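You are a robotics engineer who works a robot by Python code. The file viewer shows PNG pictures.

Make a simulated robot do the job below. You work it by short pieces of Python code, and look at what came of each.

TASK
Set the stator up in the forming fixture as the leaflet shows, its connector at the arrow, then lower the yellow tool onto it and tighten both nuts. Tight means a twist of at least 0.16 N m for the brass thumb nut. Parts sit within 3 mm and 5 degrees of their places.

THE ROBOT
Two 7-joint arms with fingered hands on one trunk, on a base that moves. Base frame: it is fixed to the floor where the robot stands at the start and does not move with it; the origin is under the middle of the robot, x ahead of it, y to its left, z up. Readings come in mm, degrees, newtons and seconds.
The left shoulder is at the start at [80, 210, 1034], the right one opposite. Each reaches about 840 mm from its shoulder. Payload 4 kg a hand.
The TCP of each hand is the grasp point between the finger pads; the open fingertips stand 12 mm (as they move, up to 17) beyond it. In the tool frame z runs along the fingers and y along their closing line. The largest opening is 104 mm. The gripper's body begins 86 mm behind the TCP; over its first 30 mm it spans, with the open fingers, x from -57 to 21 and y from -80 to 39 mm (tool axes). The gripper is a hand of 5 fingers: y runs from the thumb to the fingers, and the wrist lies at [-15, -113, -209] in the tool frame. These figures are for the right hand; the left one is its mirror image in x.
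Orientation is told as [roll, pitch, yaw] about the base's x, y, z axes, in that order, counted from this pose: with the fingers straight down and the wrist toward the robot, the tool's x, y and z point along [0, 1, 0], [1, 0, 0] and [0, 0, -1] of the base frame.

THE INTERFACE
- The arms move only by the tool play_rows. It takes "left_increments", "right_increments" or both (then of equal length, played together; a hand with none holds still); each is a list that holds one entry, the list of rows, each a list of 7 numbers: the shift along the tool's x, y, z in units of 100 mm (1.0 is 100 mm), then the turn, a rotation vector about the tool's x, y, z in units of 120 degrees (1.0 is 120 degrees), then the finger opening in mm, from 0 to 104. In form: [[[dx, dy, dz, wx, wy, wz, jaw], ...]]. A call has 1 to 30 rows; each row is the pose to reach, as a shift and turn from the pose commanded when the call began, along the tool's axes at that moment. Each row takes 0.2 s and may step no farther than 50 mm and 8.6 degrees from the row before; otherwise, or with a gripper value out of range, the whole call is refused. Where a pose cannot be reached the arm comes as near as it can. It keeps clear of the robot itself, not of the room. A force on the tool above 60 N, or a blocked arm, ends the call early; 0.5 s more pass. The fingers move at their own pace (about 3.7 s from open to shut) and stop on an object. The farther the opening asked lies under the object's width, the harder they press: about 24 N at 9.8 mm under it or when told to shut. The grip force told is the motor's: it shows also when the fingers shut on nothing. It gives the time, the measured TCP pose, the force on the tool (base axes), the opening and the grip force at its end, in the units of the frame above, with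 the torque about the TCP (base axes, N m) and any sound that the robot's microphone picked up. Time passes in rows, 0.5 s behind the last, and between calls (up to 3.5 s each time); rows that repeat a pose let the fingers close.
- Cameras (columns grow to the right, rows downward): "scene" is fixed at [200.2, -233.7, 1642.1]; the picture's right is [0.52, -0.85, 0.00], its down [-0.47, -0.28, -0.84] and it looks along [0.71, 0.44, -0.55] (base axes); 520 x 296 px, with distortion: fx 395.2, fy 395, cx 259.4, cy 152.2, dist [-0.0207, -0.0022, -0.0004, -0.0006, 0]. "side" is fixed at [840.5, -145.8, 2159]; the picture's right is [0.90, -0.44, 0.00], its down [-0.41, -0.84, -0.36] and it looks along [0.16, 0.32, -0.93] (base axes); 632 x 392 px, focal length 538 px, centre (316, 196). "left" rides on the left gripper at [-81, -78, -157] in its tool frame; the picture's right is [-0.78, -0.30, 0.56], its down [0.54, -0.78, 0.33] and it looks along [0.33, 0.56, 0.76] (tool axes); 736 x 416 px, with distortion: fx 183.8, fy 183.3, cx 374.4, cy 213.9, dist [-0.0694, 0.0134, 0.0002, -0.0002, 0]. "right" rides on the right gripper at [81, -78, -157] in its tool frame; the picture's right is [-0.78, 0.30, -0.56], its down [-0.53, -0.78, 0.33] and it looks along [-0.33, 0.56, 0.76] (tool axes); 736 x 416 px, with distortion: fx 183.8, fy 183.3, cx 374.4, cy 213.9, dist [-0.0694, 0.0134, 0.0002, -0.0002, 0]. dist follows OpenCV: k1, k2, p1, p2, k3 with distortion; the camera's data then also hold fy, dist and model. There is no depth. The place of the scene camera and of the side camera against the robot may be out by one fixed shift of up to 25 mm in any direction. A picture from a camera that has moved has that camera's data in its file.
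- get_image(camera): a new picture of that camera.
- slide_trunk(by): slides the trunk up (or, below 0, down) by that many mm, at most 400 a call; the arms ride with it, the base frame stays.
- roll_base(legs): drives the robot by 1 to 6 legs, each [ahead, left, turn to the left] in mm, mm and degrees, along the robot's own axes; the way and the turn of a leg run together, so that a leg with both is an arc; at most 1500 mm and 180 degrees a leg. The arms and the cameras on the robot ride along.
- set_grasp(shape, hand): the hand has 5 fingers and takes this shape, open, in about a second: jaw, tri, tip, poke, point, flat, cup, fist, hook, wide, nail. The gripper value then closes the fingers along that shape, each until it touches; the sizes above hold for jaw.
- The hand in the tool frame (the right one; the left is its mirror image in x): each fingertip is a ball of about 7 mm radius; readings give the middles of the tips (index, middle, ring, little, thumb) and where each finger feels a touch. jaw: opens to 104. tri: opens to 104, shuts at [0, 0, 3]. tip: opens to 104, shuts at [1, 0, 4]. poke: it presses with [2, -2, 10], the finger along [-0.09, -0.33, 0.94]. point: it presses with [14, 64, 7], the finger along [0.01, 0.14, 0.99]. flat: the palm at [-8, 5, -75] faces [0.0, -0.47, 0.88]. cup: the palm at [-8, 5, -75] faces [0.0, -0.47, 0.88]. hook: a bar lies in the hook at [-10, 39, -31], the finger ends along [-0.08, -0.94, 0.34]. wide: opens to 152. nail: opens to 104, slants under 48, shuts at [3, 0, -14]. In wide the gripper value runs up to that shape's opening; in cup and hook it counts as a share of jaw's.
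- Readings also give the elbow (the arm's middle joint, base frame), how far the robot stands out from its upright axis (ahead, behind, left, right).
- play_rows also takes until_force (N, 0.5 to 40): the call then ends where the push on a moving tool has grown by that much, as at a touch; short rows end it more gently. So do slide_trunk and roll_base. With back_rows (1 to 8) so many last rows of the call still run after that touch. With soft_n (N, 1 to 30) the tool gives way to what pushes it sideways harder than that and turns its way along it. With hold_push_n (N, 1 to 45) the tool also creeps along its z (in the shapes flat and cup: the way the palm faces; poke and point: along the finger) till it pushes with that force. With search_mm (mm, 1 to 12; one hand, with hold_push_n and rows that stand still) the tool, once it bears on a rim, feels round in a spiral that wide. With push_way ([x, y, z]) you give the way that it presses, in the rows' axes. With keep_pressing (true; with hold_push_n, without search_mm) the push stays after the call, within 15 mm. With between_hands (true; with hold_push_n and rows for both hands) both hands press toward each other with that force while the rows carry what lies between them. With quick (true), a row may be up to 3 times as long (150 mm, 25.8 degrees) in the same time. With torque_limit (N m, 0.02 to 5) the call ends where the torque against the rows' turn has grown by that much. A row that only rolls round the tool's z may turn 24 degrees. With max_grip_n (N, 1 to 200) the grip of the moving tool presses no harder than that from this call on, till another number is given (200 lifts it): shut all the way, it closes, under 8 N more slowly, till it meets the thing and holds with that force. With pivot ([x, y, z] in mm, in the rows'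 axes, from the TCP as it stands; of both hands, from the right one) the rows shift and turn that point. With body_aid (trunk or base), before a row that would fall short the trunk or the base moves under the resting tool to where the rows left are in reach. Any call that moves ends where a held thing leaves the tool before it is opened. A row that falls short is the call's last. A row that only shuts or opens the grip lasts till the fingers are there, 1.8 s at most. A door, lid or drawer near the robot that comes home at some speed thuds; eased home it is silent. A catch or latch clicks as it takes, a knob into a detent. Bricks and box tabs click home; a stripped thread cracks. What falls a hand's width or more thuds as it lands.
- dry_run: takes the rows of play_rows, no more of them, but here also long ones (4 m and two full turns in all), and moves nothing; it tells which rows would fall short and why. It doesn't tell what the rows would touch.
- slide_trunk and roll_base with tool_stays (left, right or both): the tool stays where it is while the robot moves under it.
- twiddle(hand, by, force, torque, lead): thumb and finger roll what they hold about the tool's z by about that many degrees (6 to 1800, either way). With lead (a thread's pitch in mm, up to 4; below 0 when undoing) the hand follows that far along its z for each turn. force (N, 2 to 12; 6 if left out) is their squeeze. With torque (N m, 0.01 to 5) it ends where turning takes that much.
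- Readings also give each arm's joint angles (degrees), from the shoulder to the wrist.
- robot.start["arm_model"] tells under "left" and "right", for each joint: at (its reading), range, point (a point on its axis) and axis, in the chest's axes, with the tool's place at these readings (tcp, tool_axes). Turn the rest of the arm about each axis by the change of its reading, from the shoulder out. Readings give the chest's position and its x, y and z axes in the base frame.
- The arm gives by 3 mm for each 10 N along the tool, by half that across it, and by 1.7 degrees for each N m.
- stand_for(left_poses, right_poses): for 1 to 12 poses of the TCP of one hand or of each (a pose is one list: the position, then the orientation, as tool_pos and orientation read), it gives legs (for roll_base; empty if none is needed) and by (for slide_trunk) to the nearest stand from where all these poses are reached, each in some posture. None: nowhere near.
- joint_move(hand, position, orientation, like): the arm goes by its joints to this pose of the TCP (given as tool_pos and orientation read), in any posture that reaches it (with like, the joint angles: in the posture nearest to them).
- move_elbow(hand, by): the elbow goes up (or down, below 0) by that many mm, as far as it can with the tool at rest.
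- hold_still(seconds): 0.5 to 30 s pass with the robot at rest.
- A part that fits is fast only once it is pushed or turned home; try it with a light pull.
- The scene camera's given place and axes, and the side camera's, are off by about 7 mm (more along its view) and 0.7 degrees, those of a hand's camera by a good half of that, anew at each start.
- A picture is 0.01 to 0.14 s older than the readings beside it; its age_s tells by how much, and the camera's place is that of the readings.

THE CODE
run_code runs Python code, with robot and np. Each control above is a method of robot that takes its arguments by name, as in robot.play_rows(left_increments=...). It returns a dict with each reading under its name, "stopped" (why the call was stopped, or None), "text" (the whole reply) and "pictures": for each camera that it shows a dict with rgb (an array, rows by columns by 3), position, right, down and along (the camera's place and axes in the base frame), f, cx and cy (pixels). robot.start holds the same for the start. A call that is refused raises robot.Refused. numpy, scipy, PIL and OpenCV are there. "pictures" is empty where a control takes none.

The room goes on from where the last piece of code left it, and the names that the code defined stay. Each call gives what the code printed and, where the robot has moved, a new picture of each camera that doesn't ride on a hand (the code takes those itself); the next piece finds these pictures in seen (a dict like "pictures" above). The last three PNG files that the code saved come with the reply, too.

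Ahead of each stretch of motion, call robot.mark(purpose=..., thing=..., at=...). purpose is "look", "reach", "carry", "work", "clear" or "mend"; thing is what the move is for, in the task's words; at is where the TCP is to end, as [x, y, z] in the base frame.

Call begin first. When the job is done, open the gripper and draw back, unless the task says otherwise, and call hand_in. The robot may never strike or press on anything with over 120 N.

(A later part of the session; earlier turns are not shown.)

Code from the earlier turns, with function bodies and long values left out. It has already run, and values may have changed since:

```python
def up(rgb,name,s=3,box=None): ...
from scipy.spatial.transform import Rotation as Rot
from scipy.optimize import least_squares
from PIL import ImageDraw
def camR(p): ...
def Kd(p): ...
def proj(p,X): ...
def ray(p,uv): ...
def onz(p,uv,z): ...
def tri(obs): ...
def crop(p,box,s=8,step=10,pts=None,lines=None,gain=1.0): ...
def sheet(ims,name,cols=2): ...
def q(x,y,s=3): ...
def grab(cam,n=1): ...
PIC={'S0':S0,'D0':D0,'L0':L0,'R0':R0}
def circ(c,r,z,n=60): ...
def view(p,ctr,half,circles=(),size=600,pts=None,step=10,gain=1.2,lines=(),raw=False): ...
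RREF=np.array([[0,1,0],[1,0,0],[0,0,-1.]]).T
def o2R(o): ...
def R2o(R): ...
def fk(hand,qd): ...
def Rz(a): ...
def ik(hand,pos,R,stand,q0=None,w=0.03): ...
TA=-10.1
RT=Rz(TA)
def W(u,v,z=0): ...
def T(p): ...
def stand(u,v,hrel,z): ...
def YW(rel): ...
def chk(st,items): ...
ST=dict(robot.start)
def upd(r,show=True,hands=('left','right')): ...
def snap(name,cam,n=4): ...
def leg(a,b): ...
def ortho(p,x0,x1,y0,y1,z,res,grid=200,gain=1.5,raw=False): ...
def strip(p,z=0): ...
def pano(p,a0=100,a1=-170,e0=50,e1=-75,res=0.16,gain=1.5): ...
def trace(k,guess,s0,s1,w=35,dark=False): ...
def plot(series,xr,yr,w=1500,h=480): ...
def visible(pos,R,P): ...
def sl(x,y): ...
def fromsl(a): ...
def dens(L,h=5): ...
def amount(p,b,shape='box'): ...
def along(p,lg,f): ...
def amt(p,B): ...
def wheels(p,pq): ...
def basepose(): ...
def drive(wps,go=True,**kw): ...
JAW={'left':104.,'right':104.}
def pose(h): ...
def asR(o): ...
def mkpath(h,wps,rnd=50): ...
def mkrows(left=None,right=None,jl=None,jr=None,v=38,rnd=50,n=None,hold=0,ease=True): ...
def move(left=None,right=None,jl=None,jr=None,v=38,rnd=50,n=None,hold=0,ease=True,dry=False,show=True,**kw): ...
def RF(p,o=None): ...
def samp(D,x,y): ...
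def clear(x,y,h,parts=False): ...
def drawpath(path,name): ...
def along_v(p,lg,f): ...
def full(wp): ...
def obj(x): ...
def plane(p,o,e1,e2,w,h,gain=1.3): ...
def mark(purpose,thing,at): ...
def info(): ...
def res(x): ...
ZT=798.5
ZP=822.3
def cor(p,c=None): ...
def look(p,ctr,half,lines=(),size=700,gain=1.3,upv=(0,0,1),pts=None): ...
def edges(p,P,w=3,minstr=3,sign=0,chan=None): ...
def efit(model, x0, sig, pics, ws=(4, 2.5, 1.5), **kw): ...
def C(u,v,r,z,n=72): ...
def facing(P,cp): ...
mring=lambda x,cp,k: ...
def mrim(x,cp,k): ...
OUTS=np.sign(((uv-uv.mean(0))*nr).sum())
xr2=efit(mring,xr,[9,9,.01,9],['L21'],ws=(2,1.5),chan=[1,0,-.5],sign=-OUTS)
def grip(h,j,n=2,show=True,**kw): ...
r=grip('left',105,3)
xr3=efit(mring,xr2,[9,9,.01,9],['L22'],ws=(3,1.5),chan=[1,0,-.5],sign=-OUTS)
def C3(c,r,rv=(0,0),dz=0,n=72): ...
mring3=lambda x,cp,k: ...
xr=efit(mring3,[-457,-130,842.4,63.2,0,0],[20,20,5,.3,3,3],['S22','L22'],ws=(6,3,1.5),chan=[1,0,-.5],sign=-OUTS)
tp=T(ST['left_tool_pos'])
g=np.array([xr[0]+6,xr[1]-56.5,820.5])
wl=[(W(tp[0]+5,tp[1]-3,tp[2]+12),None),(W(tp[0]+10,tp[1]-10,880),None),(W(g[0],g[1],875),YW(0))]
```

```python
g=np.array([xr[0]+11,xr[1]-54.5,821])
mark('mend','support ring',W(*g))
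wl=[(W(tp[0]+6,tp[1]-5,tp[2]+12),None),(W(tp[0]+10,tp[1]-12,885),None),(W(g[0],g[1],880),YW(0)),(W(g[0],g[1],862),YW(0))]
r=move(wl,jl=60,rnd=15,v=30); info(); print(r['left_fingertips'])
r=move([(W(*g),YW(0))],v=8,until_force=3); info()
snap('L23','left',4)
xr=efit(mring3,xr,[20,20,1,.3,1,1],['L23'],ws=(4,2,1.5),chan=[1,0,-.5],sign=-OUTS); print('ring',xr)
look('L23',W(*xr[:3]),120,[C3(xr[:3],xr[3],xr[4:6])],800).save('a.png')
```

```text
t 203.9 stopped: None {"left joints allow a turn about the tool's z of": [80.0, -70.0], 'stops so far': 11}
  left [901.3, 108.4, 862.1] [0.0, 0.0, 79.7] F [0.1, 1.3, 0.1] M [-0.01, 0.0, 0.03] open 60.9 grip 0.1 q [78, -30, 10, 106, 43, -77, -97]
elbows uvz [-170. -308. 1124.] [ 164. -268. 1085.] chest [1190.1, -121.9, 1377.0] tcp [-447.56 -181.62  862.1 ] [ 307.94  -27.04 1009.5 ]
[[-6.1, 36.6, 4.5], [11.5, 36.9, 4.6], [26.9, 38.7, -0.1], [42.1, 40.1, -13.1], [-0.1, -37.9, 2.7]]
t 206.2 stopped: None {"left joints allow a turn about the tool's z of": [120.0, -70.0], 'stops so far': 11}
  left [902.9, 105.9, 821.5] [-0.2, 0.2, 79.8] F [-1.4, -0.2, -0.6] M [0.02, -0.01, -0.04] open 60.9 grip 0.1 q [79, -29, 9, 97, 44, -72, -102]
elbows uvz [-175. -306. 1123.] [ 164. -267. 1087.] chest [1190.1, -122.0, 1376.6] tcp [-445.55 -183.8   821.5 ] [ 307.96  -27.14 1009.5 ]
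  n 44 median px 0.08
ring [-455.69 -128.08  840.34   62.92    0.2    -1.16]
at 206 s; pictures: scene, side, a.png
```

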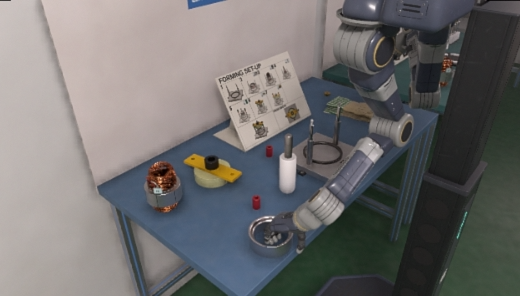

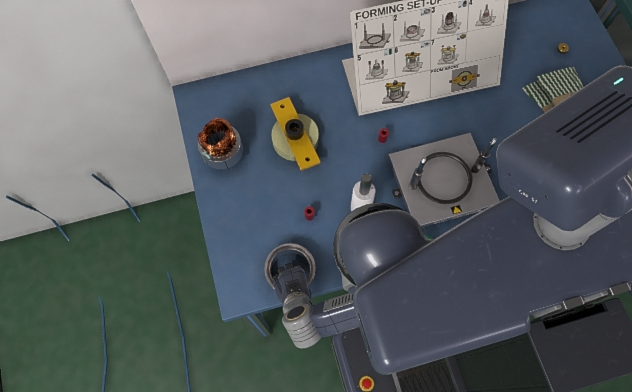

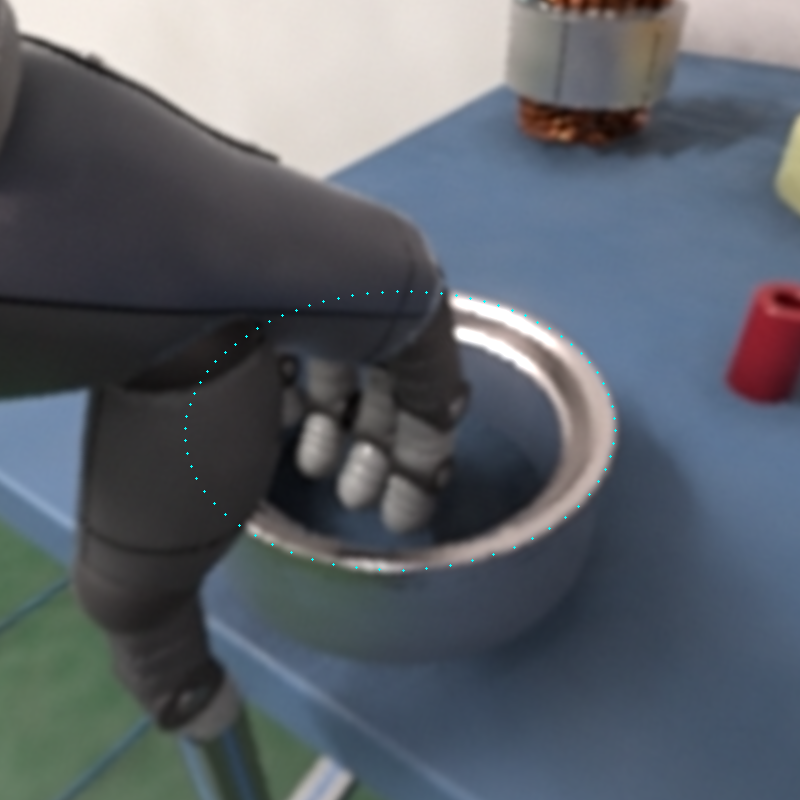

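```python
r=grip('left',0,3)
snap('L24','left',3)
xr=efit(mring3,xr,[20,20,3,.3,3,3],['L24'],ws=(6,3,1.5),chan=[1,0,-.5],sign=-OUTS); print('ring',xr)
if r['left_finger_force']>10:
    mark('carry','support ring',W(0,-55,845))
    p=np.array(ST['left_tool_pos'])
    r=move([(p+RT@[0,8,30],None)],v=12,hold=2); info(); print(r['left_fingertips'])
    snap('L25','left',4);snap('S25','scene',4)
    sheet([look('L24',W(*xr[:3]),110,[C3(xr[:3],xr[3],xr[4:6])],600),look('L25',W(*xr[:3])+[0,8,30],110,[],600),look('S25',W(*xr[:3])+[0,8,20],110,[],600)],'a.png',3)
```

```text
t 209.1 stopped: None {'left_mean force': [0.17, 0.99, 0.24], 'left_touch': [[-3.2, 5.6, 4.2], [11.0, 3.6, 4.3], [30.6, 8.1, -0.5], [42.4, 20.2, -12.1], [1.4, -7.7, 3.3]], 'right_mean force': [0.05, -0.02, -0.02], "left joints allow a turn about the tool's z of": [120.0, -70.0], 'stops so far': 11}
  left [904.5, 106.0, 822.0] [-0.1, 0.0, 79.6] F [1.0, 1.7, 0.4] M [0.0, 0.01, -0.15] open 6.7 grip 24.3 q [78, -29, 9, 97, 44, -72, -102]
  tips [[-2.0, 9.8, 4.0], [11.4, 8.8, 3.7], [28.5, 12.8, -0.1], [42.2, 23.4, -11.4], [0.6, -11.9, 3.3]]
  n 48 median px 0.14
ring [-456.32 -124.69  835.89   62.89    1.68   -2.87]
t 210.7 stopped: None {'left_mean force': [0.69, 1.45, -8.82], 'left_touch': [[-9.2, 7.7, 3.5], [10.9, 5.6, 3.1], [29.0, 8.7, -0.3], [44.7, 17.5, -6.3], [-1.4, -8.3, 4.3]], 'right_mean force': [-0.03, -0.12, 0.22], "left joints allow a turn about the tool's z of": [90.0, -70.0], 'stops so far': 11}
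  left [902.9, 114.5, 849.7] [-0.1, 0.3, 79.8] F [0.1, 1.8, -8.2] M [-0.08, 0.04, -0.04] open 5.9 grip 23.9 q [78, -30, 8, 103, 42, -74, -97]
elbows uvz [-172. -314. 1122.] [ 164. -269. 1084.] chest [1189.5, -119.7, 1375.8] tcp [-447.06 -175.34  849.7 ] [ 307.49  -26.81 1009.7 ]
[[-6.9, 11.2, 5.2], [11.4, 8.8, 3.7], [26.6, 13.5, 0.7], [41.6, 17.6, -12.3], [-2.5, -11.7, 3.2]]
at 211 s; pictures: scene, side, a.png
```

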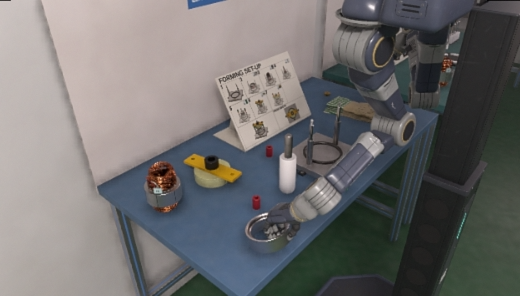

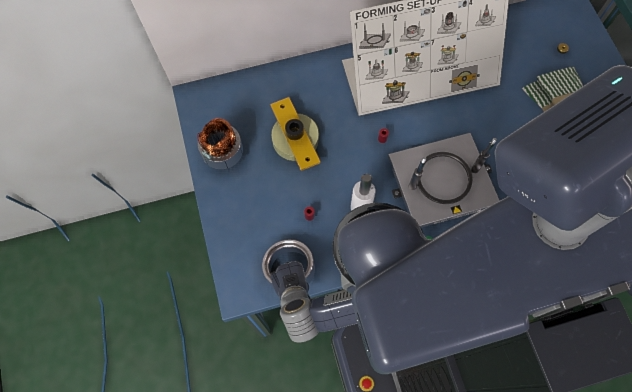

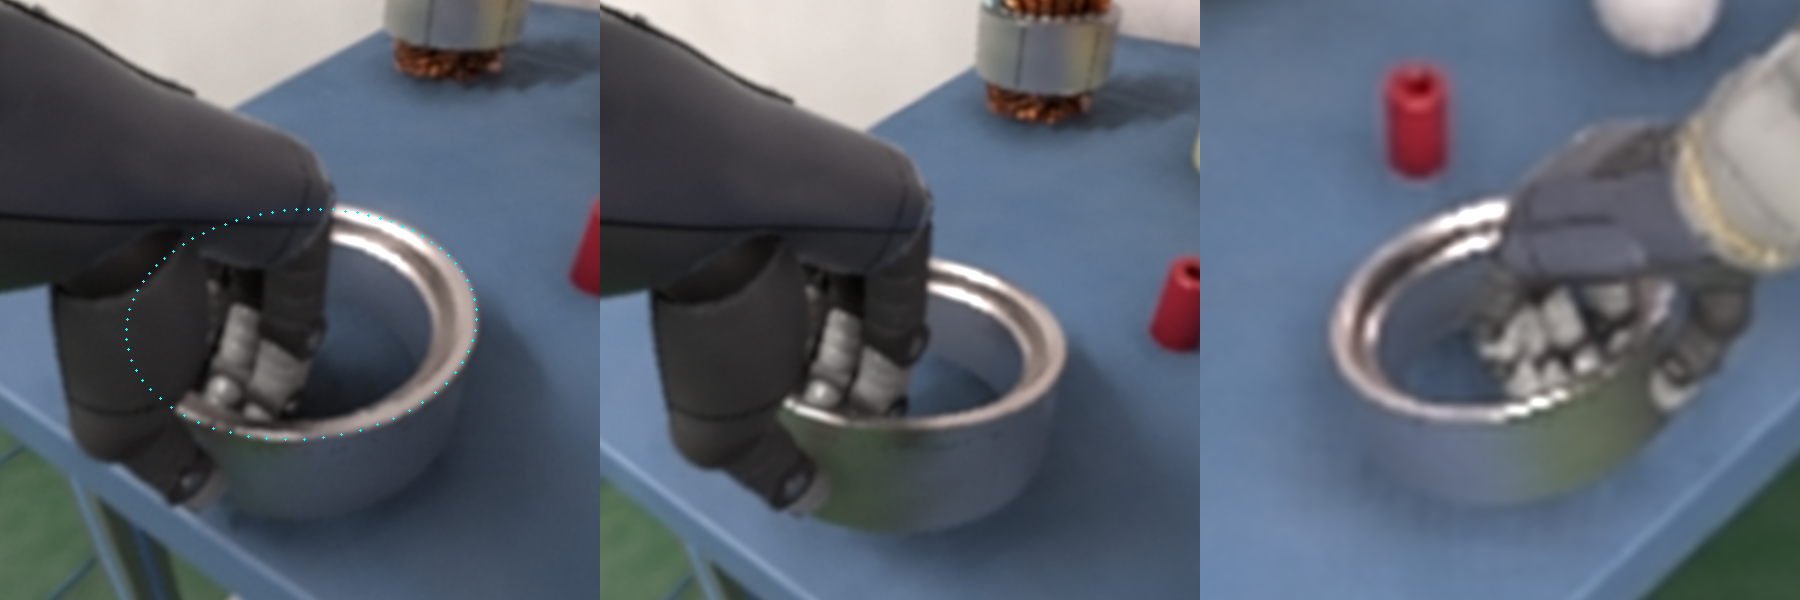

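```python
mark('mend','support ring',W(-447,-172,820))
p=np.array(ST['left_tool_pos']); r=move([(p+RT@[0,0,-30],None)],v=8,hold=2); info()
snap('L26','left',3);snap('S26','scene',6);snap('D26','side',6)
def sideview(k,x=-3,h='left',s=4):
    p=PIC[k]; P,R=p[h+'_pose']; im=plane(p,P+R@[x,-110,-110],R@[0,220,0],R@[0,0,135],220*s,135*s,1.9); d=ImageDraw.Draw(im)
    for y in range(-100,101,20):
        d.text(((y+110)*s,2),str(y),fill='yellow')
        for z in range(-100,21,20): d.ellipse([(y+110)*s-1,(z+110)*s-1,(y+110)*s+1,(z+110)*s+1],fill='yellow'); d.text((2,(z+110)*s),str(z),fill='yellow')
    for t in p[h+'_tips'][[0,4]]: d.ellipse([(t[1]+103)*s,(t[2]+103)*s,(t[1]+117)*s,(t[2]+117)*s],outline='red')
    return im
sheet([sideview(k) for k in('L21','L22','L23','L24')],'a.png')
sheet([sideview(k) for k in('S21','S22','S26','R21')],'b.png')
```

```text
t 212.5 stopped: None {'left_mean force': [1.55, -3.02, 0.67], 'left_touch': [[-5.2, 5.1, 3.7], [10.9, 2.2, 2.2], [30.3, 6.4, 0.7], [43.7, 14.6, -9.9], [2.6, -10.1, 2.2]], 'right_mean force': [0.01, -0.08, 0.06], "left joints allow a turn about the tool's z of": [120.0, -70.0], 'stops so far': 11}
  left [904.9, 113.6, 822.6] [0.2, -0.1, 79.8] F [2.4, -3.1, -0.4] M [0.06, 0.08, -0.07] open 5.1 grip 23.8 q [79, -29, 7, 97, 43, -71, -101]
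elbows uvz [-174. -309. 1120.] [ 164. -269. 1084.] chest [1191.3, -122.8, 1375.3] tcp [-444.93 -175.87  822.6 ] [ 308.06  -28.85 1009.4 ]
at 213 s; pictures: scene, side, a.png, b.png
```

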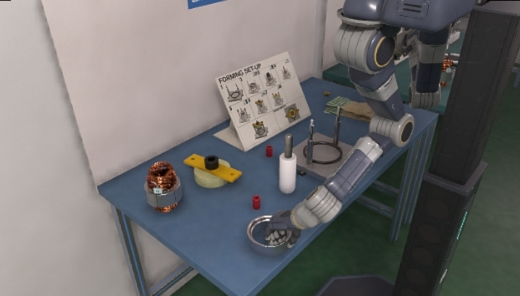

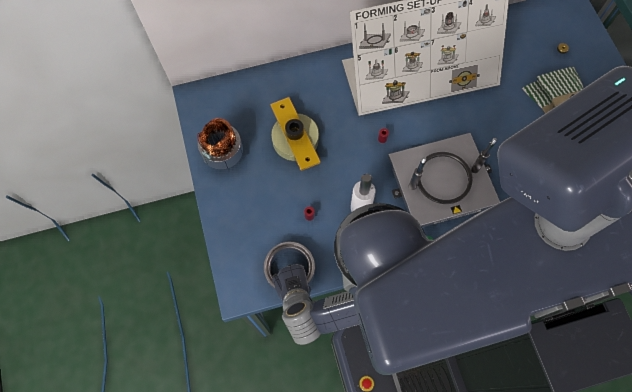

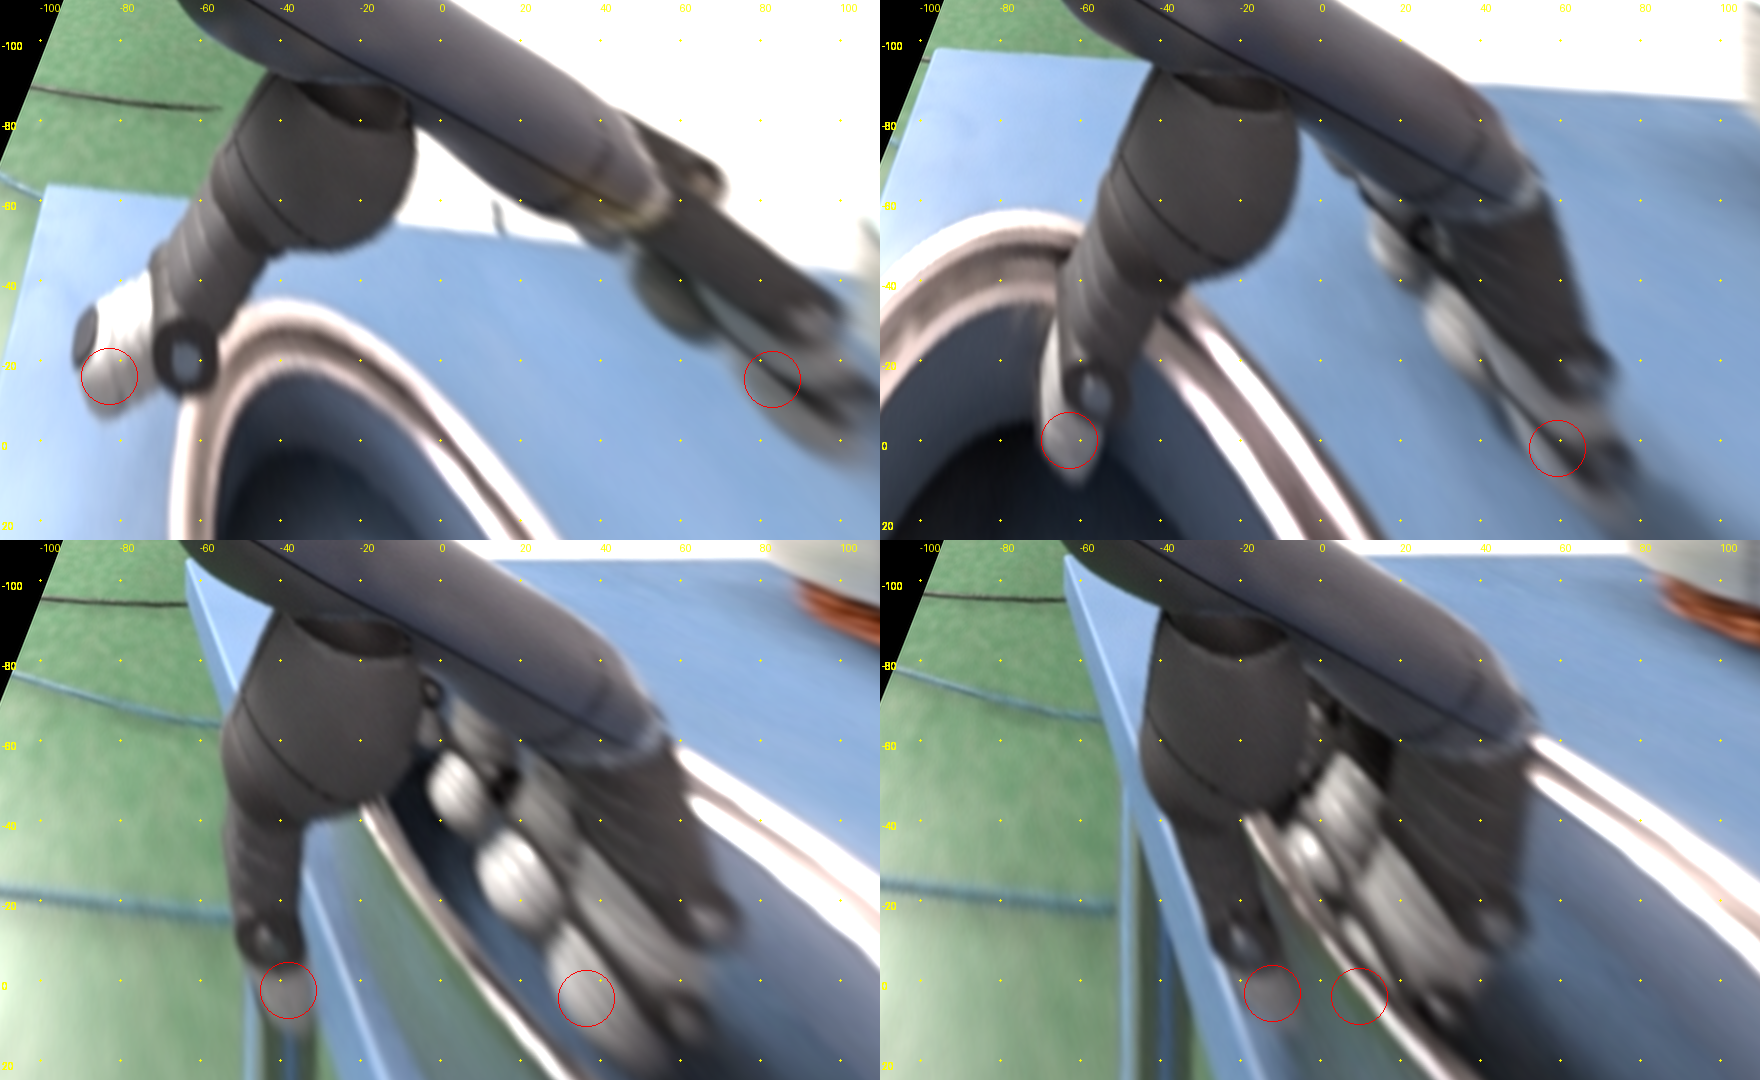

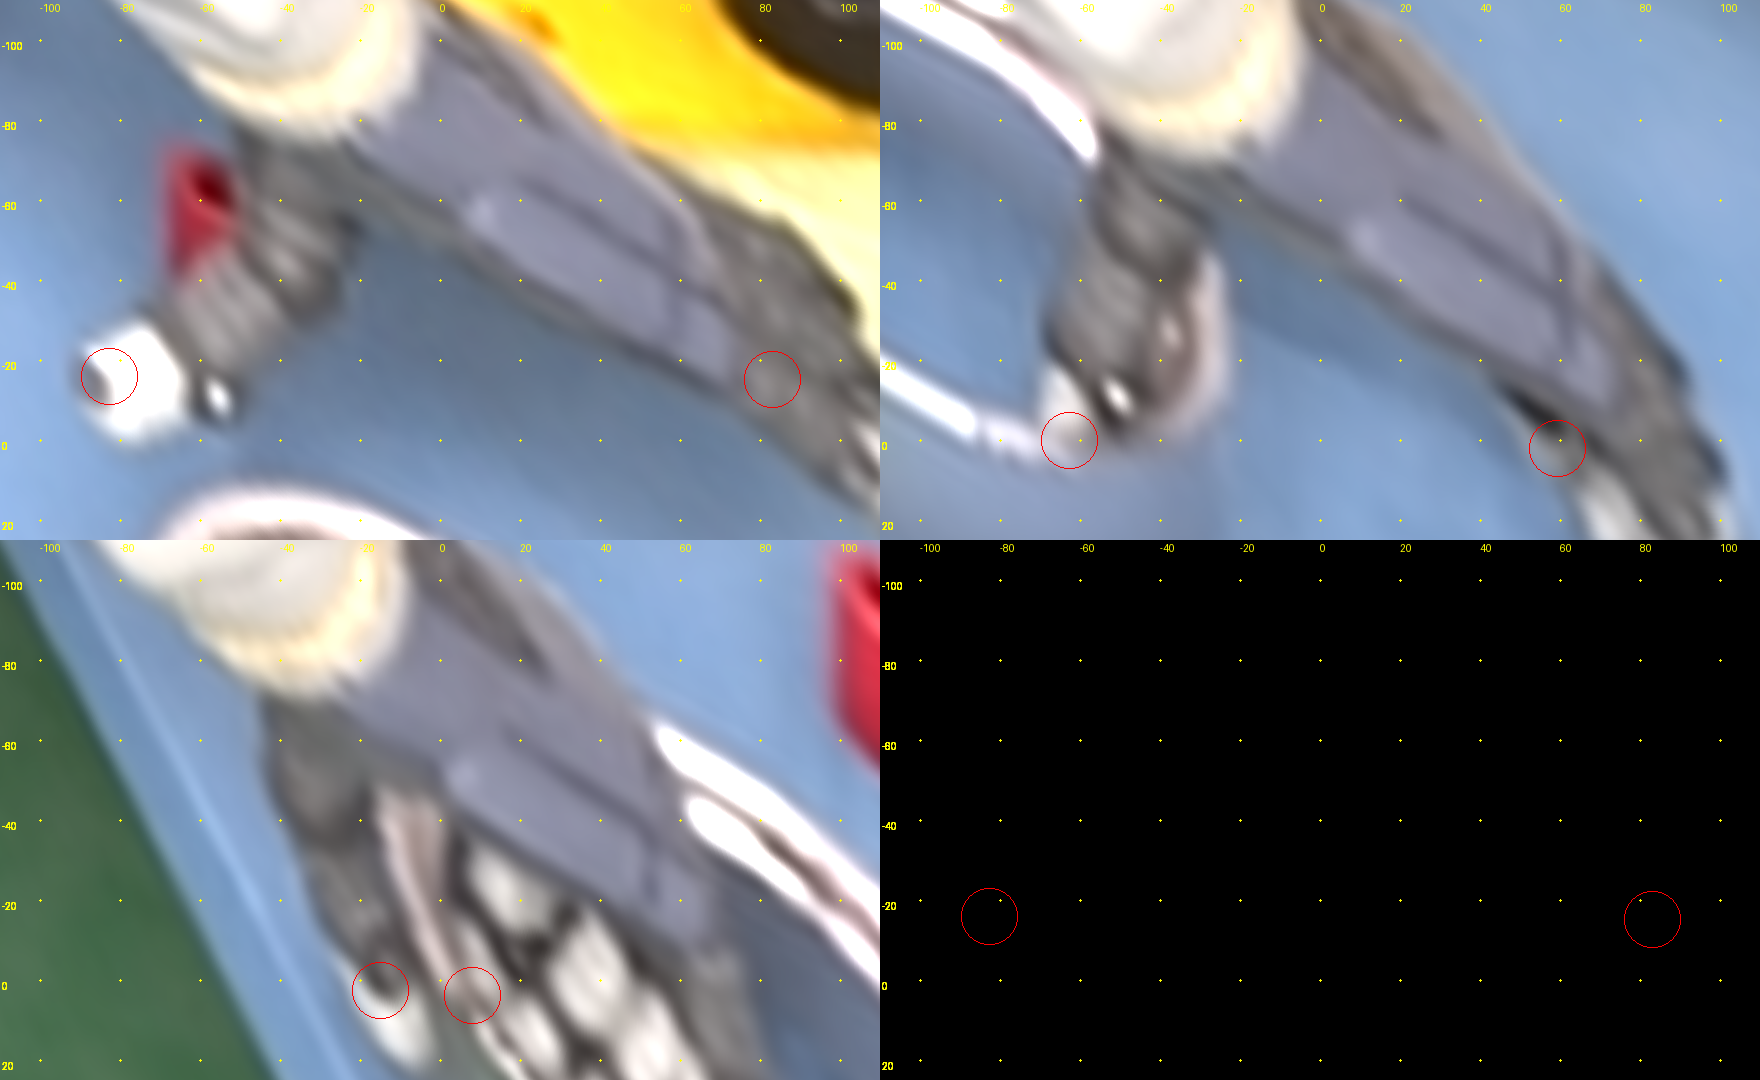

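```python
xr=efit(mring3,[-457,-120,842.4,63,0,0],[20,20,1,.3,1,1],['L26','S26','D26'],ws=(5,2.5,1.5),chan=[1,0,-.5],sign=-OUTS); print('ring',xr)
def HR(yaw,pitch=0,roll=0): return Rz(TA+90+yaw)@Rot.from_euler('xy',[roll,pitch],degrees=True).as_matrix()@RREF
def arc(edge,rel,th):
    # rel: TCP minus pivot edge (u,v,z) when the ring is level; th: tilt, near side up
    return W(*(edge+Rot.from_euler('x',-th,degrees=True).as_matrix()@rel))
tp=T(ST['left_tool_pos']); edge=np.array([xr[0],xr[1]+62.5,ZT]); rel=tp-edge; print(rel)
wl=[(arc(edge,rel,t),HR(0,t*50/62)) for t in(15,30,45,62)]
e2=np.array([0,55,ZP])
allw=wl+[(arc(edge,rel,70)+[0,0,70],HR(0,50)),(W(-330,-190,1000),HR(0,50)),(W(-100,-190,1000),HR(0,50)),(W(11,-170,990),HR(0,50)),(arc(e2,rel,70)+[0,0,25],HR(0,50)),(arc(e2,rel,62),HR(0,50)),(arc(e2,rel,30),HR(0,25)),(arc(e2,rel,0),HR(0,0))]
move(wl,dry=True,v=20,rnd=10)
move(allw,dry=True,n=30,ease=False,rnd=10)
b=basepose(); qd=np.array(ST['left_joint angles'])
for P,R in allw:
    qd,e,pts=ik('left',P,R,(b[0],b[1],b[2],1376),qd); print(np.round(T(P)),np.round(qd),round(e,1),np.round(T(pts[3])))
```

```text
n 160 median px 0.2
ring [-456.48 -124.18  841.48   62.88    0.07   -0.67]
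[  11.55 -114.19   24.1 ]
17 rows; every row is in reach
left fingertips at the last pose, as now bent (base frame): [[922.0, 197.0, 900.0], [907.0, 199.0, 902.0], [891.0, 207.0, 901.0], [880.0, 224.0, 903.0], [914.0, 184.0, 919.0]]
30 rows; every row is in reach
left fingertips at the last pose, as now bent (base frame): [[1379.0, 159.0, 844.0], [1364.0, 160.0, 844.0], [1348.0, 166.0, 847.0], [1335.0, 176.0, 860.0], [1369.0, 136.0, 845.0]]
[-445. -166.  851.] [ 78. -28.  -4. 106.  23. -72. -80.] 0.0 [-174. -317. 1122.]
[-445. -149.  876.] [ 74. -23. -17. 109.   4. -81. -59.] 0.0 [-203. -323. 1107.]
[-445. -125.  896.] [ 69. -11. -29. 105.  -5. -95. -41.] 0.0 [-265. -317. 1085.]
[-445.  -94.  911.] [  57.    6.  -35.   91.   -1. -109.  -23.] 0.0 [-352. -282. 1077.]
[-445.  -78.  984.] [  82.   34.  -81.   98.   36. -115.    6.] 0.1 [-497. -279. 1127.]
[-330. -190. 1000.] [ 104.   36. -123.  126.   38. -113.   34.] 0.0 [-508. -342. 1142.]
[-100. -190. 1000.] [  17.   30.  -87.  108.   45. -109.   84.] 0.1 [-394. -144. 1117.]
[  11. -170.  990.] [-15.  43. -72.  85.  54. -98.  89.] 0.0 [-299.  -82. 1154.]
[ 12.  39. 963.] [-21.  60. -63.  37.  63. -88.  53.] 0.1 [-254.  -36. 1221.]
[ 12.  23. 934.] [-22.  57. -64.  37.  62. -85.  54.] 0.0 [-256.  -45. 1207.]
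[ 12. -32. 900.] [-14.  44. -78.  70.  31. -82.  83.] 0.0 [-302.  -78. 1158.]
[ 12. -59. 846.] [-21.  36. -93.  69.   1. -81. 109.] 0.0 [-286. -109. 1135.]
at 213 s; pictures: scene, side
```

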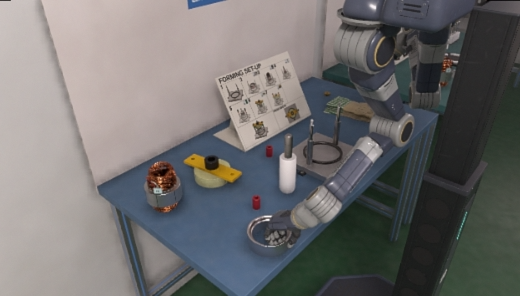

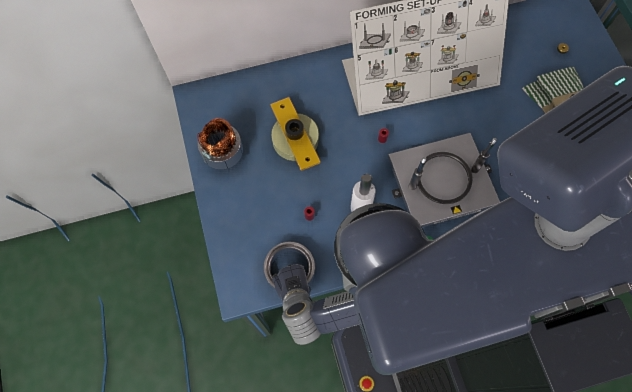

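```python
import inspect
info()
for w in wl: print(np.round(T(w[0]),1), np.round(R2o(w[1]),1) if np.ndim(w[1])==2 else w[1])
print('allw')
for w in allw: print(np.round(T(w[0]),1), np.round(R2o(w[1]),1) if np.ndim(w[1])==2 else w[1])
print(edge, rel, e2)
```

```text
elbows uvz [-174. -309. 1120.] [ 164. -269. 1084.] chest [1191.3, -122.8, 1375.3] tcp [-444.93 -175.87  822.6 ] [ 308.06  -28.85 1009.4 ]
[-444.9 -165.7  851.3] [ 0.  12.1 79.9]
[-444.9 -148.5  876.5] [ 0.  24.2 79.9]
[-444.9 -125.4  896.3] [-0.  36.3 79.9]
[-444.9  -94.   910.6] [-0.  50.  79.9]
allw
[-444.9 -165.7  851.3] [ 0.  12.1 79.9]
[-444.9 -148.5  876.5] [ 0.  24.2 79.9]
[-444.9 -125.4  896.3] [-0.  36.3 79.9]
[-444.9  -94.   910.6] [-0.  50.  79.9]
[-444.9  -78.1  984. ] [-0.  50.  79.9]
[-330. -190. 1000.] [-0.  50.  79.9]
[-100. -190. 1000.] [-0.  50.  79.9]
[  11. -170.  990.] [-0.  50.  79.9]
[ 11.6  38.6 962.8] [-0.  50.  79.9]
[ 11.6  22.7 934.4] [-0.  50.  79.9]
[ 11.6 -31.8 900.3] [-0.  25.  79.9]
[ 11.6 -59.2 846.4] [ 0.   0.  79.9]
[-456.48  -61.68  798.5 ] [  11.55 -114.19   24.1 ] [  0.   55.  822.3]
at 213 s; pictures: none, as the robot has not moved
```

```python
mark('carry','support ring',W(11.6,-59.2,846.4))
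r=move(wl,v=20,rnd=10,hold=2)
print(r['left_fingertips'], r.get('left_touch'))
snap('L27','left'); snap('S27','scene'); snap('D27','side'); snap('R27','right')
c=W(-456,-85,860)
sheet([look('S27',c,130,size=500),look('D27',c,130,size=500),look('R27',c,130,size=500),look('L27',c,130,size=500)],'a.png',2)
```

```text
t 216.4 stopped: None {'left_mean force': [0.61, -2.57, -1.72], 'left_touch': [[-6.1, 5.8, 3.9], [11.4, 3.7, 3.2], [29.2, 6.7, 0.1], [45.3, 15.7, -6.1], [2.0, -8.5, 2.8]], 'right_mean force': [-0.53, -0.06, 0.4], "left joints allow a turn about the tool's z of": [110.0, -60.0], 'stops so far': 11}
  left [917.1, 194.7, 910.8] [-1.0, 50.2, 79.3] F [1.3, -2.9, -3.1] M [-0.12, -0.11, -0.01] open 4.5 grip 24.2 q [62, 7, -40, 92, 0, -109, -23]
[[-3.3, 10.7, 4.1], [10.8, 7.3, 3.4], [26.6, 11.2, 0.3], [42.4, 17.2, -11.6], [1.4, -12.1, 3.5]] [[-6.1, 5.8, 3.9], [11.4, 3.7, 3.2], [29.2, 6.7, 0.1], [45.3, 15.7, -6.1], [2.0, -8.5, 2.8]]
at 216 s; pictures: scene, side, a.png
```

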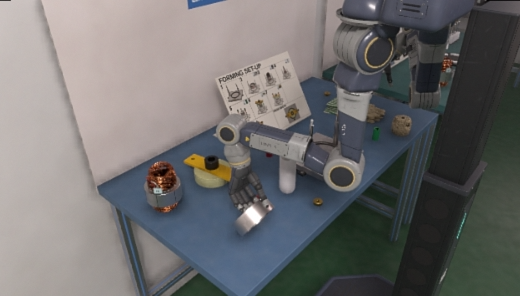

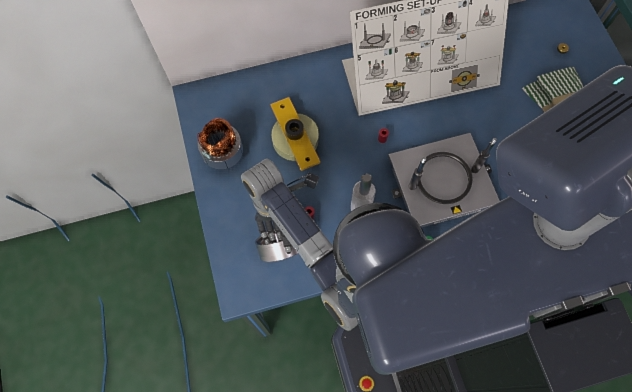

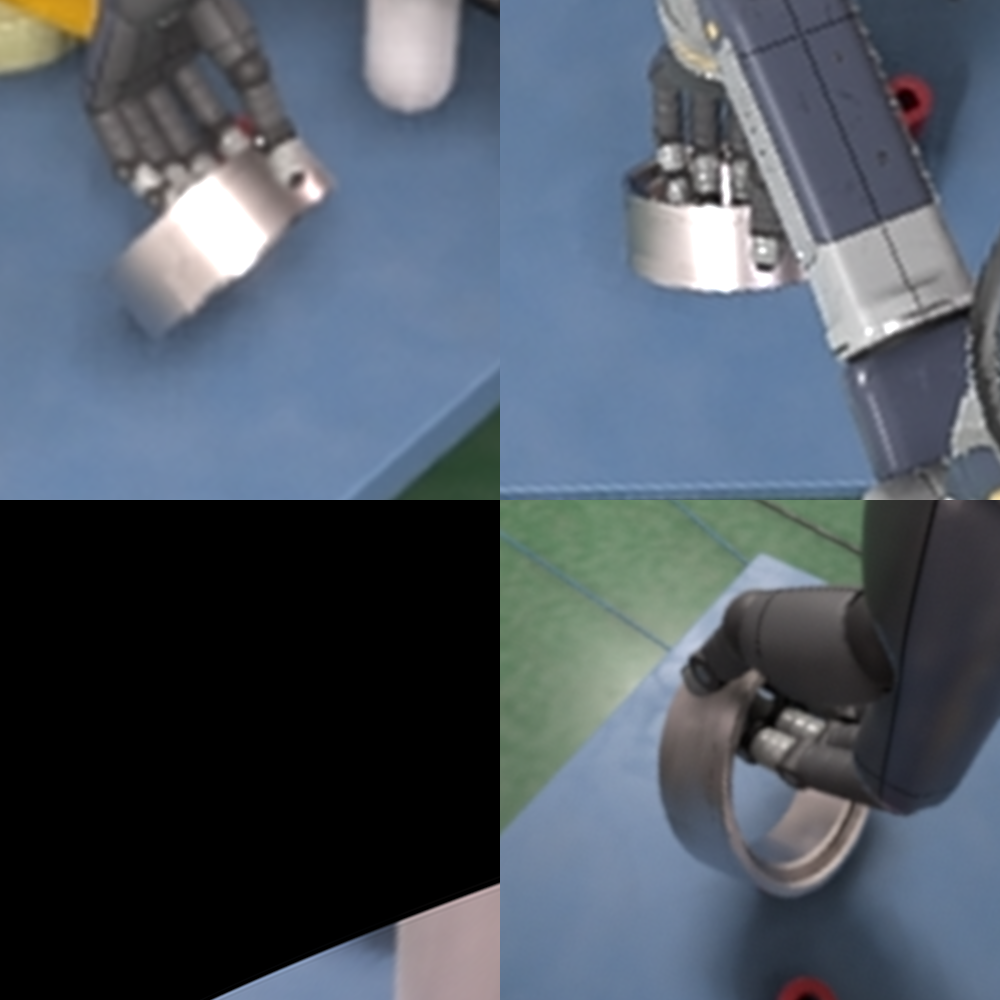

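```python
info()
r=move([(W(-444.9,-90,934),HR(0,50))],v=8,rnd=10,hold=3)
print(r['left_fingertips'], r.get('left_touch')); info()
snap('L28','left'); snap('S28','scene'); snap('D28','side')
c=W(-456,-85,870)
sheet([look('S28',c,130,size=500),look('D28',c,130,size=500),look('L27',W(-456,-85,860),130,size=500),look('L28',W(-456,-81,883),130,size=500)],'a.png',2)
```

```text
elbows uvz [-356. -284. 1081.] [ 164. -268. 1086.] chest [1190.1, -121.8, 1375.5] tcp [-447.14  -93.89  910.8 ] [ 307.67  -27.8  1009.4 ]
t 218.1 stopped: None {'left_mean force': [0.25, -0.07, -13.84], 'left_touch': [[-10.9, 10.9, 1.3], [11.4, 7.3, 4.1], [27.6, 11.7, 1.2], [44.1, 12.2, -6.0], [-0.8, -6.5, 4.0]], 'right_mean force': [0.09, -0.01, -0.32], "left joints allow a turn about the tool's z of": [120.0, -50.0], 'stops so far': 11}
  left [920.8, 198.3, 930.4] [0.0, 50.5, 79.8] F [0.4, 0.3, -14.4] M [-0.22, -0.05, 0.0] open 5.5 grip 24.2 q [61, 8, -40, 95, 0, -113, -21]
[[-9.3, 12.7, 5.3], [9.6, 11.9, 5.7], [27.1, 14.2, 1.9], [41.9, 13.9, -12.5], [-2.1, -10.6, 2.2]] [[-10.9, 10.9, 1.3], [11.4, 7.3, 4.1], [27.6, 11.7, 1.2], [44.1, 12.2, -6.0], [-0.8, -6.5, 4.0]]
elbows uvz [-363. -275. 1077.] [ 164. -268. 1086.] chest [1189.2, -119.1, 1377.0] tcp [-444.13  -89.7   930.4 ] [ 307.45  -27.13 1011.1 ]
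at 218 s; pictures: scene, side, a.png
```

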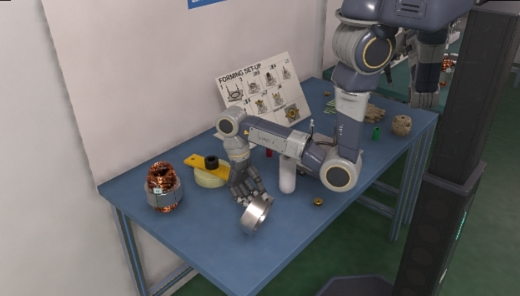

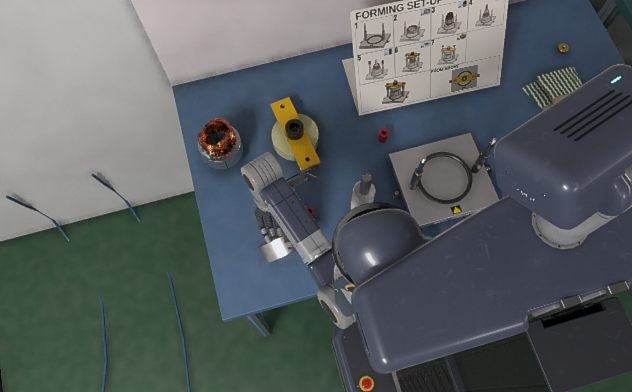

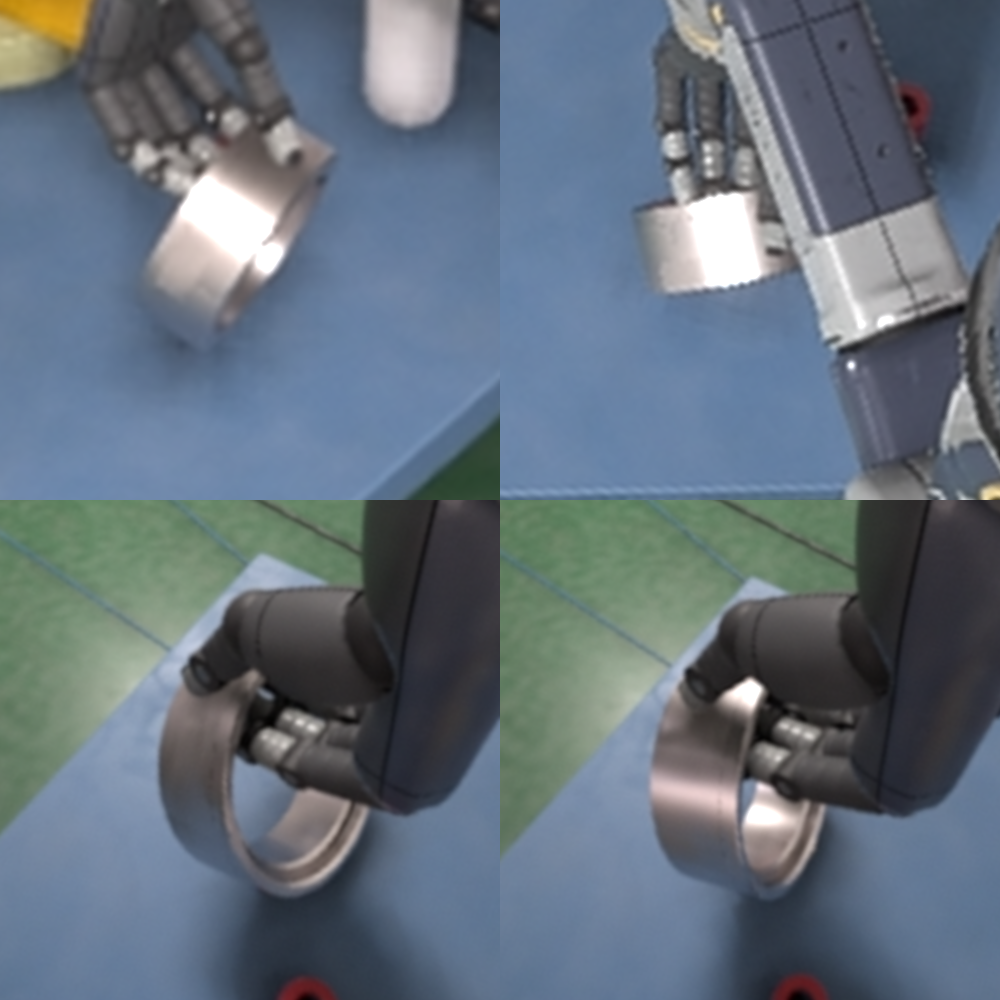

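```python
def ringR(tilt,yaw): return Rot.from_euler('z',yaw,degrees=True).as_matrix()@Rot.from_euler('x',-tilt,degrees=True).as_matrix()
TH=np.linspace(0,2*np.pi,90,endpoint=False)
def RC(x,r,dz):
    R=ringR(x[3],x[4]); P=np.array(x[:3])+ (R@np.c_[r*np.cos(TH),r*np.sin(TH),0*TH+dz].T).T
    return np.array([W(*p) for p in P])
def ringlines(x): return [RC(x,63,22),RC(x,63,-22),RC(x,49.5,-22),RC(x,57,22)]
x=[-456,-82,876,80,0]
c=W(*x[:3])
sheet([look(k,c,100,ringlines(x),size=500) for k in('S28','D28','L28')],'a.png',3)
```

```text
at 218 s; pictures: a.png
```

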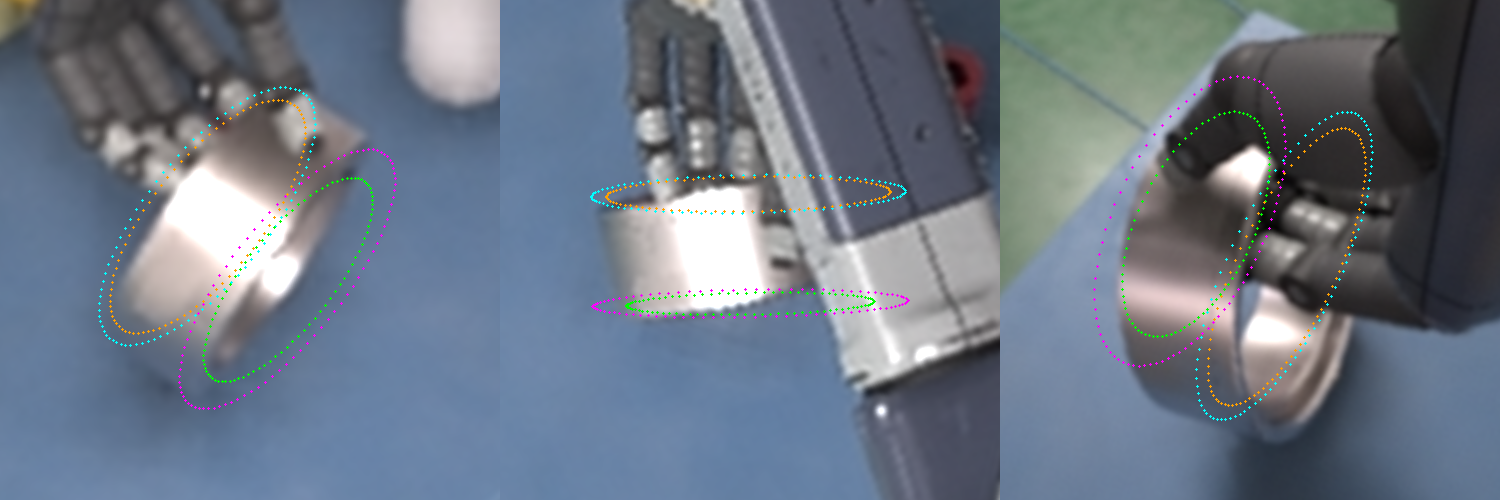

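```python
def lookf(p,ctr,half,size=500,upv=(0,0,1)):
    pc=cor(PIC[p]); d=np.array(ctr)-pc['position']; D=np.linalg.norm(d); d/=D
    e1=np.cross(d,upv); e1/=np.linalg.norm(e1); e2_=np.cross(d,e1)
    def f(L): V=np.atleast_2d(L)-pc['position']; k=D/(V@d)/half*(size-1)/2; return np.c_[(V@e1)*k,(V@e2_)*k]+(size-1)/2
    return f
TH=np.linspace(0,2*np.pi,121)
def RC(x,r,dz):
    R=RT@ringR(x[3],x[4]); return W(*x[:3])+np.c_[r*np.cos(TH),r*np.sin(TH),0*TH+dz]@R.T
def d2poly(pts,poly):
    pts=np.array(pts,float); a=poly[:-1][None]; b=poly[1:][None]; p=pts[:,None]
    t=np.clip(((p-a)*(b-a)).sum(2)/(((b-a)**2).sum(2)+1e-9),0,1); return np.linalg.norm(a+t[...,None]*(b-a)-p,axis=2).min(1)
obs=[('L28',22,[(270,165),(255,215),(238,280),(231,350),(240,420),(275,442),(320,415),(350,340)]),('L28',-22,[(150,160),(125,220),(117,290),(128,360),(160,405)]),
('S28',22,[(240,120),(190,180),(140,250),(118,300),(125,340)]),('S28',-22,[(365,140),(330,160),(280,220),(230,290),(208,350),(215,385)]),
('D28',22,[(100,212),(200,190),(260,184)]),('D28',-22,[(120,318),(200,313),(290,290)])]
fs={k:lookf(k,c,100) for k in('L28','S28','D28')}
s=least_squares(lambda x:np.concatenate([d2poly(P,fs[k](RC(x,63,dz))) for k,dz,P in obs]),[-456,-78,868,82,8],loss='soft_l1')
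print(s.x.round(1),s.fun.round(1)); xr=s.x
tp,Rl=PIC['L28']['left_pose']; tips=tp+PIC['L28']['left_tips']@Rl.T
sheet([look(k,c,100,ringlines(xr),size=500,pts=tips) for k in('S28','D28','L28')],'a.png',3)
print('lowest',min(RC(xr,63,-22)[:,2]))
```

```text
[-453.3  -73.5  874.1   70.7   11.8] [ 0.7  2.7  0.3  3.2  7.1  0.4  5.7  2.5  0.3  1.3  0.4  1.8  1.1  7.   5.7  2.6  6.6  9.8  2.6 11.  12.1 13.4  1.6  0.   1.4  3.3  3.2  1.1  3.3  1.4]
lowest 807.3386016819468
at 218 s; pictures: a.png
```

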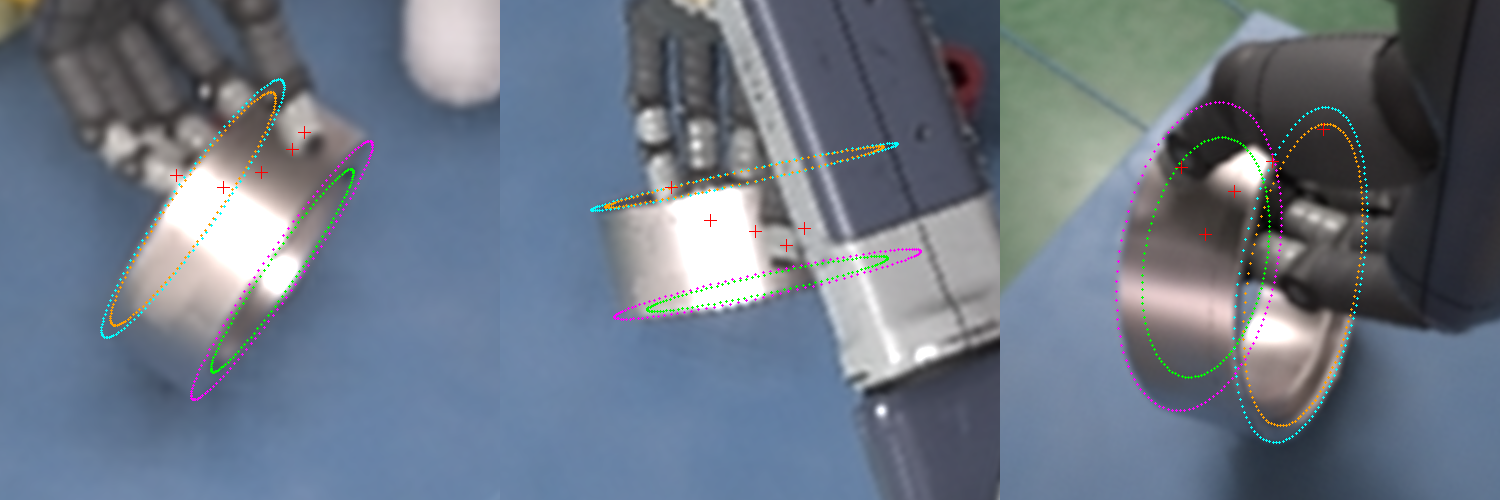

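```python
wl=[(W(-432,-115,995),HR(0,50)),(W(-330,-190,1003),HR(0,50)),(W(-100,-190,1003),HR(-2,50)),(W(7,-170,997),HR(-5,50)),(W(7,-85,980),HR(-5,50))]
r=move(wl,v=28,rnd=50,dry=True)
if 'short' not in r['text'] or 'no row' in r['text'].lower():
    r=move(wl,v=28,rnd=50,hold=0)
    print(r['left_fingertips'], r.get('left_touch')); info()
    snap('L29','left'); snap('S29','scene'); snap('D29','side'); snap('R29','right')
    x0=np.r_[T(pose('left')[0])+[-7.8,17,-56.3],70.7,7]
    c=W(*x0[:3])
    sheet([look(k,c,130,ringlines(x0),size=600) for k in('S29','D29','L29','R29')],'a.png',2)
```

```text
25 rows; every row is in reach
left fingertips at the last pose, as now bent (base frame): [[1377.0, 126.0, 966.0], [1357.0, 130.0, 968.0], [1342.0, 139.0, 967.0], [1330.0, 153.0, 977.0], [1366.0, 116.0, 987.0]]
t 226.1 stopped: None {'left_touch': [[-6.1, 10.7, 0.0], [11.5, 6.8, 2.6], [29.4, 8.7, 5.7], None, [2.9, -6.4, 3.8]], "left joints allow a turn about the tool's z of": [130.0, -60.0], 'stops so far': 11}
  left [1365.8, 123.8, 979.0] [0.3, 49.5, 75.3] F [1.2, 0.0, -13.5] M [-0.17, 0.03, -0.01] open 6.3 grip 24.2 q [-13, 53, -76, 71, 63, -93, 74]
[[-4.7, 11.8, 5.5], [11.2, 11.2, 4.2], [27.7, 12.0, 0.0], [42.6, 9.0, -12.3], [1.2, -12.0, 1.9]] [[-6.1, 10.7, 0.0], [11.5, 6.8, 2.6], [29.4, 8.7, 5.7], None, [2.9, -6.4, 3.8]]
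elbows uvz [-302.  -44. 1193.] [ 164. -268. 1086.] chest [1192.2, -118.7, 1376.1] tcp [  7.04 -85.   979.  ] [ 307.5  -26.3 1008.9]
at 226 s; pictures: scene, side, a.png
```

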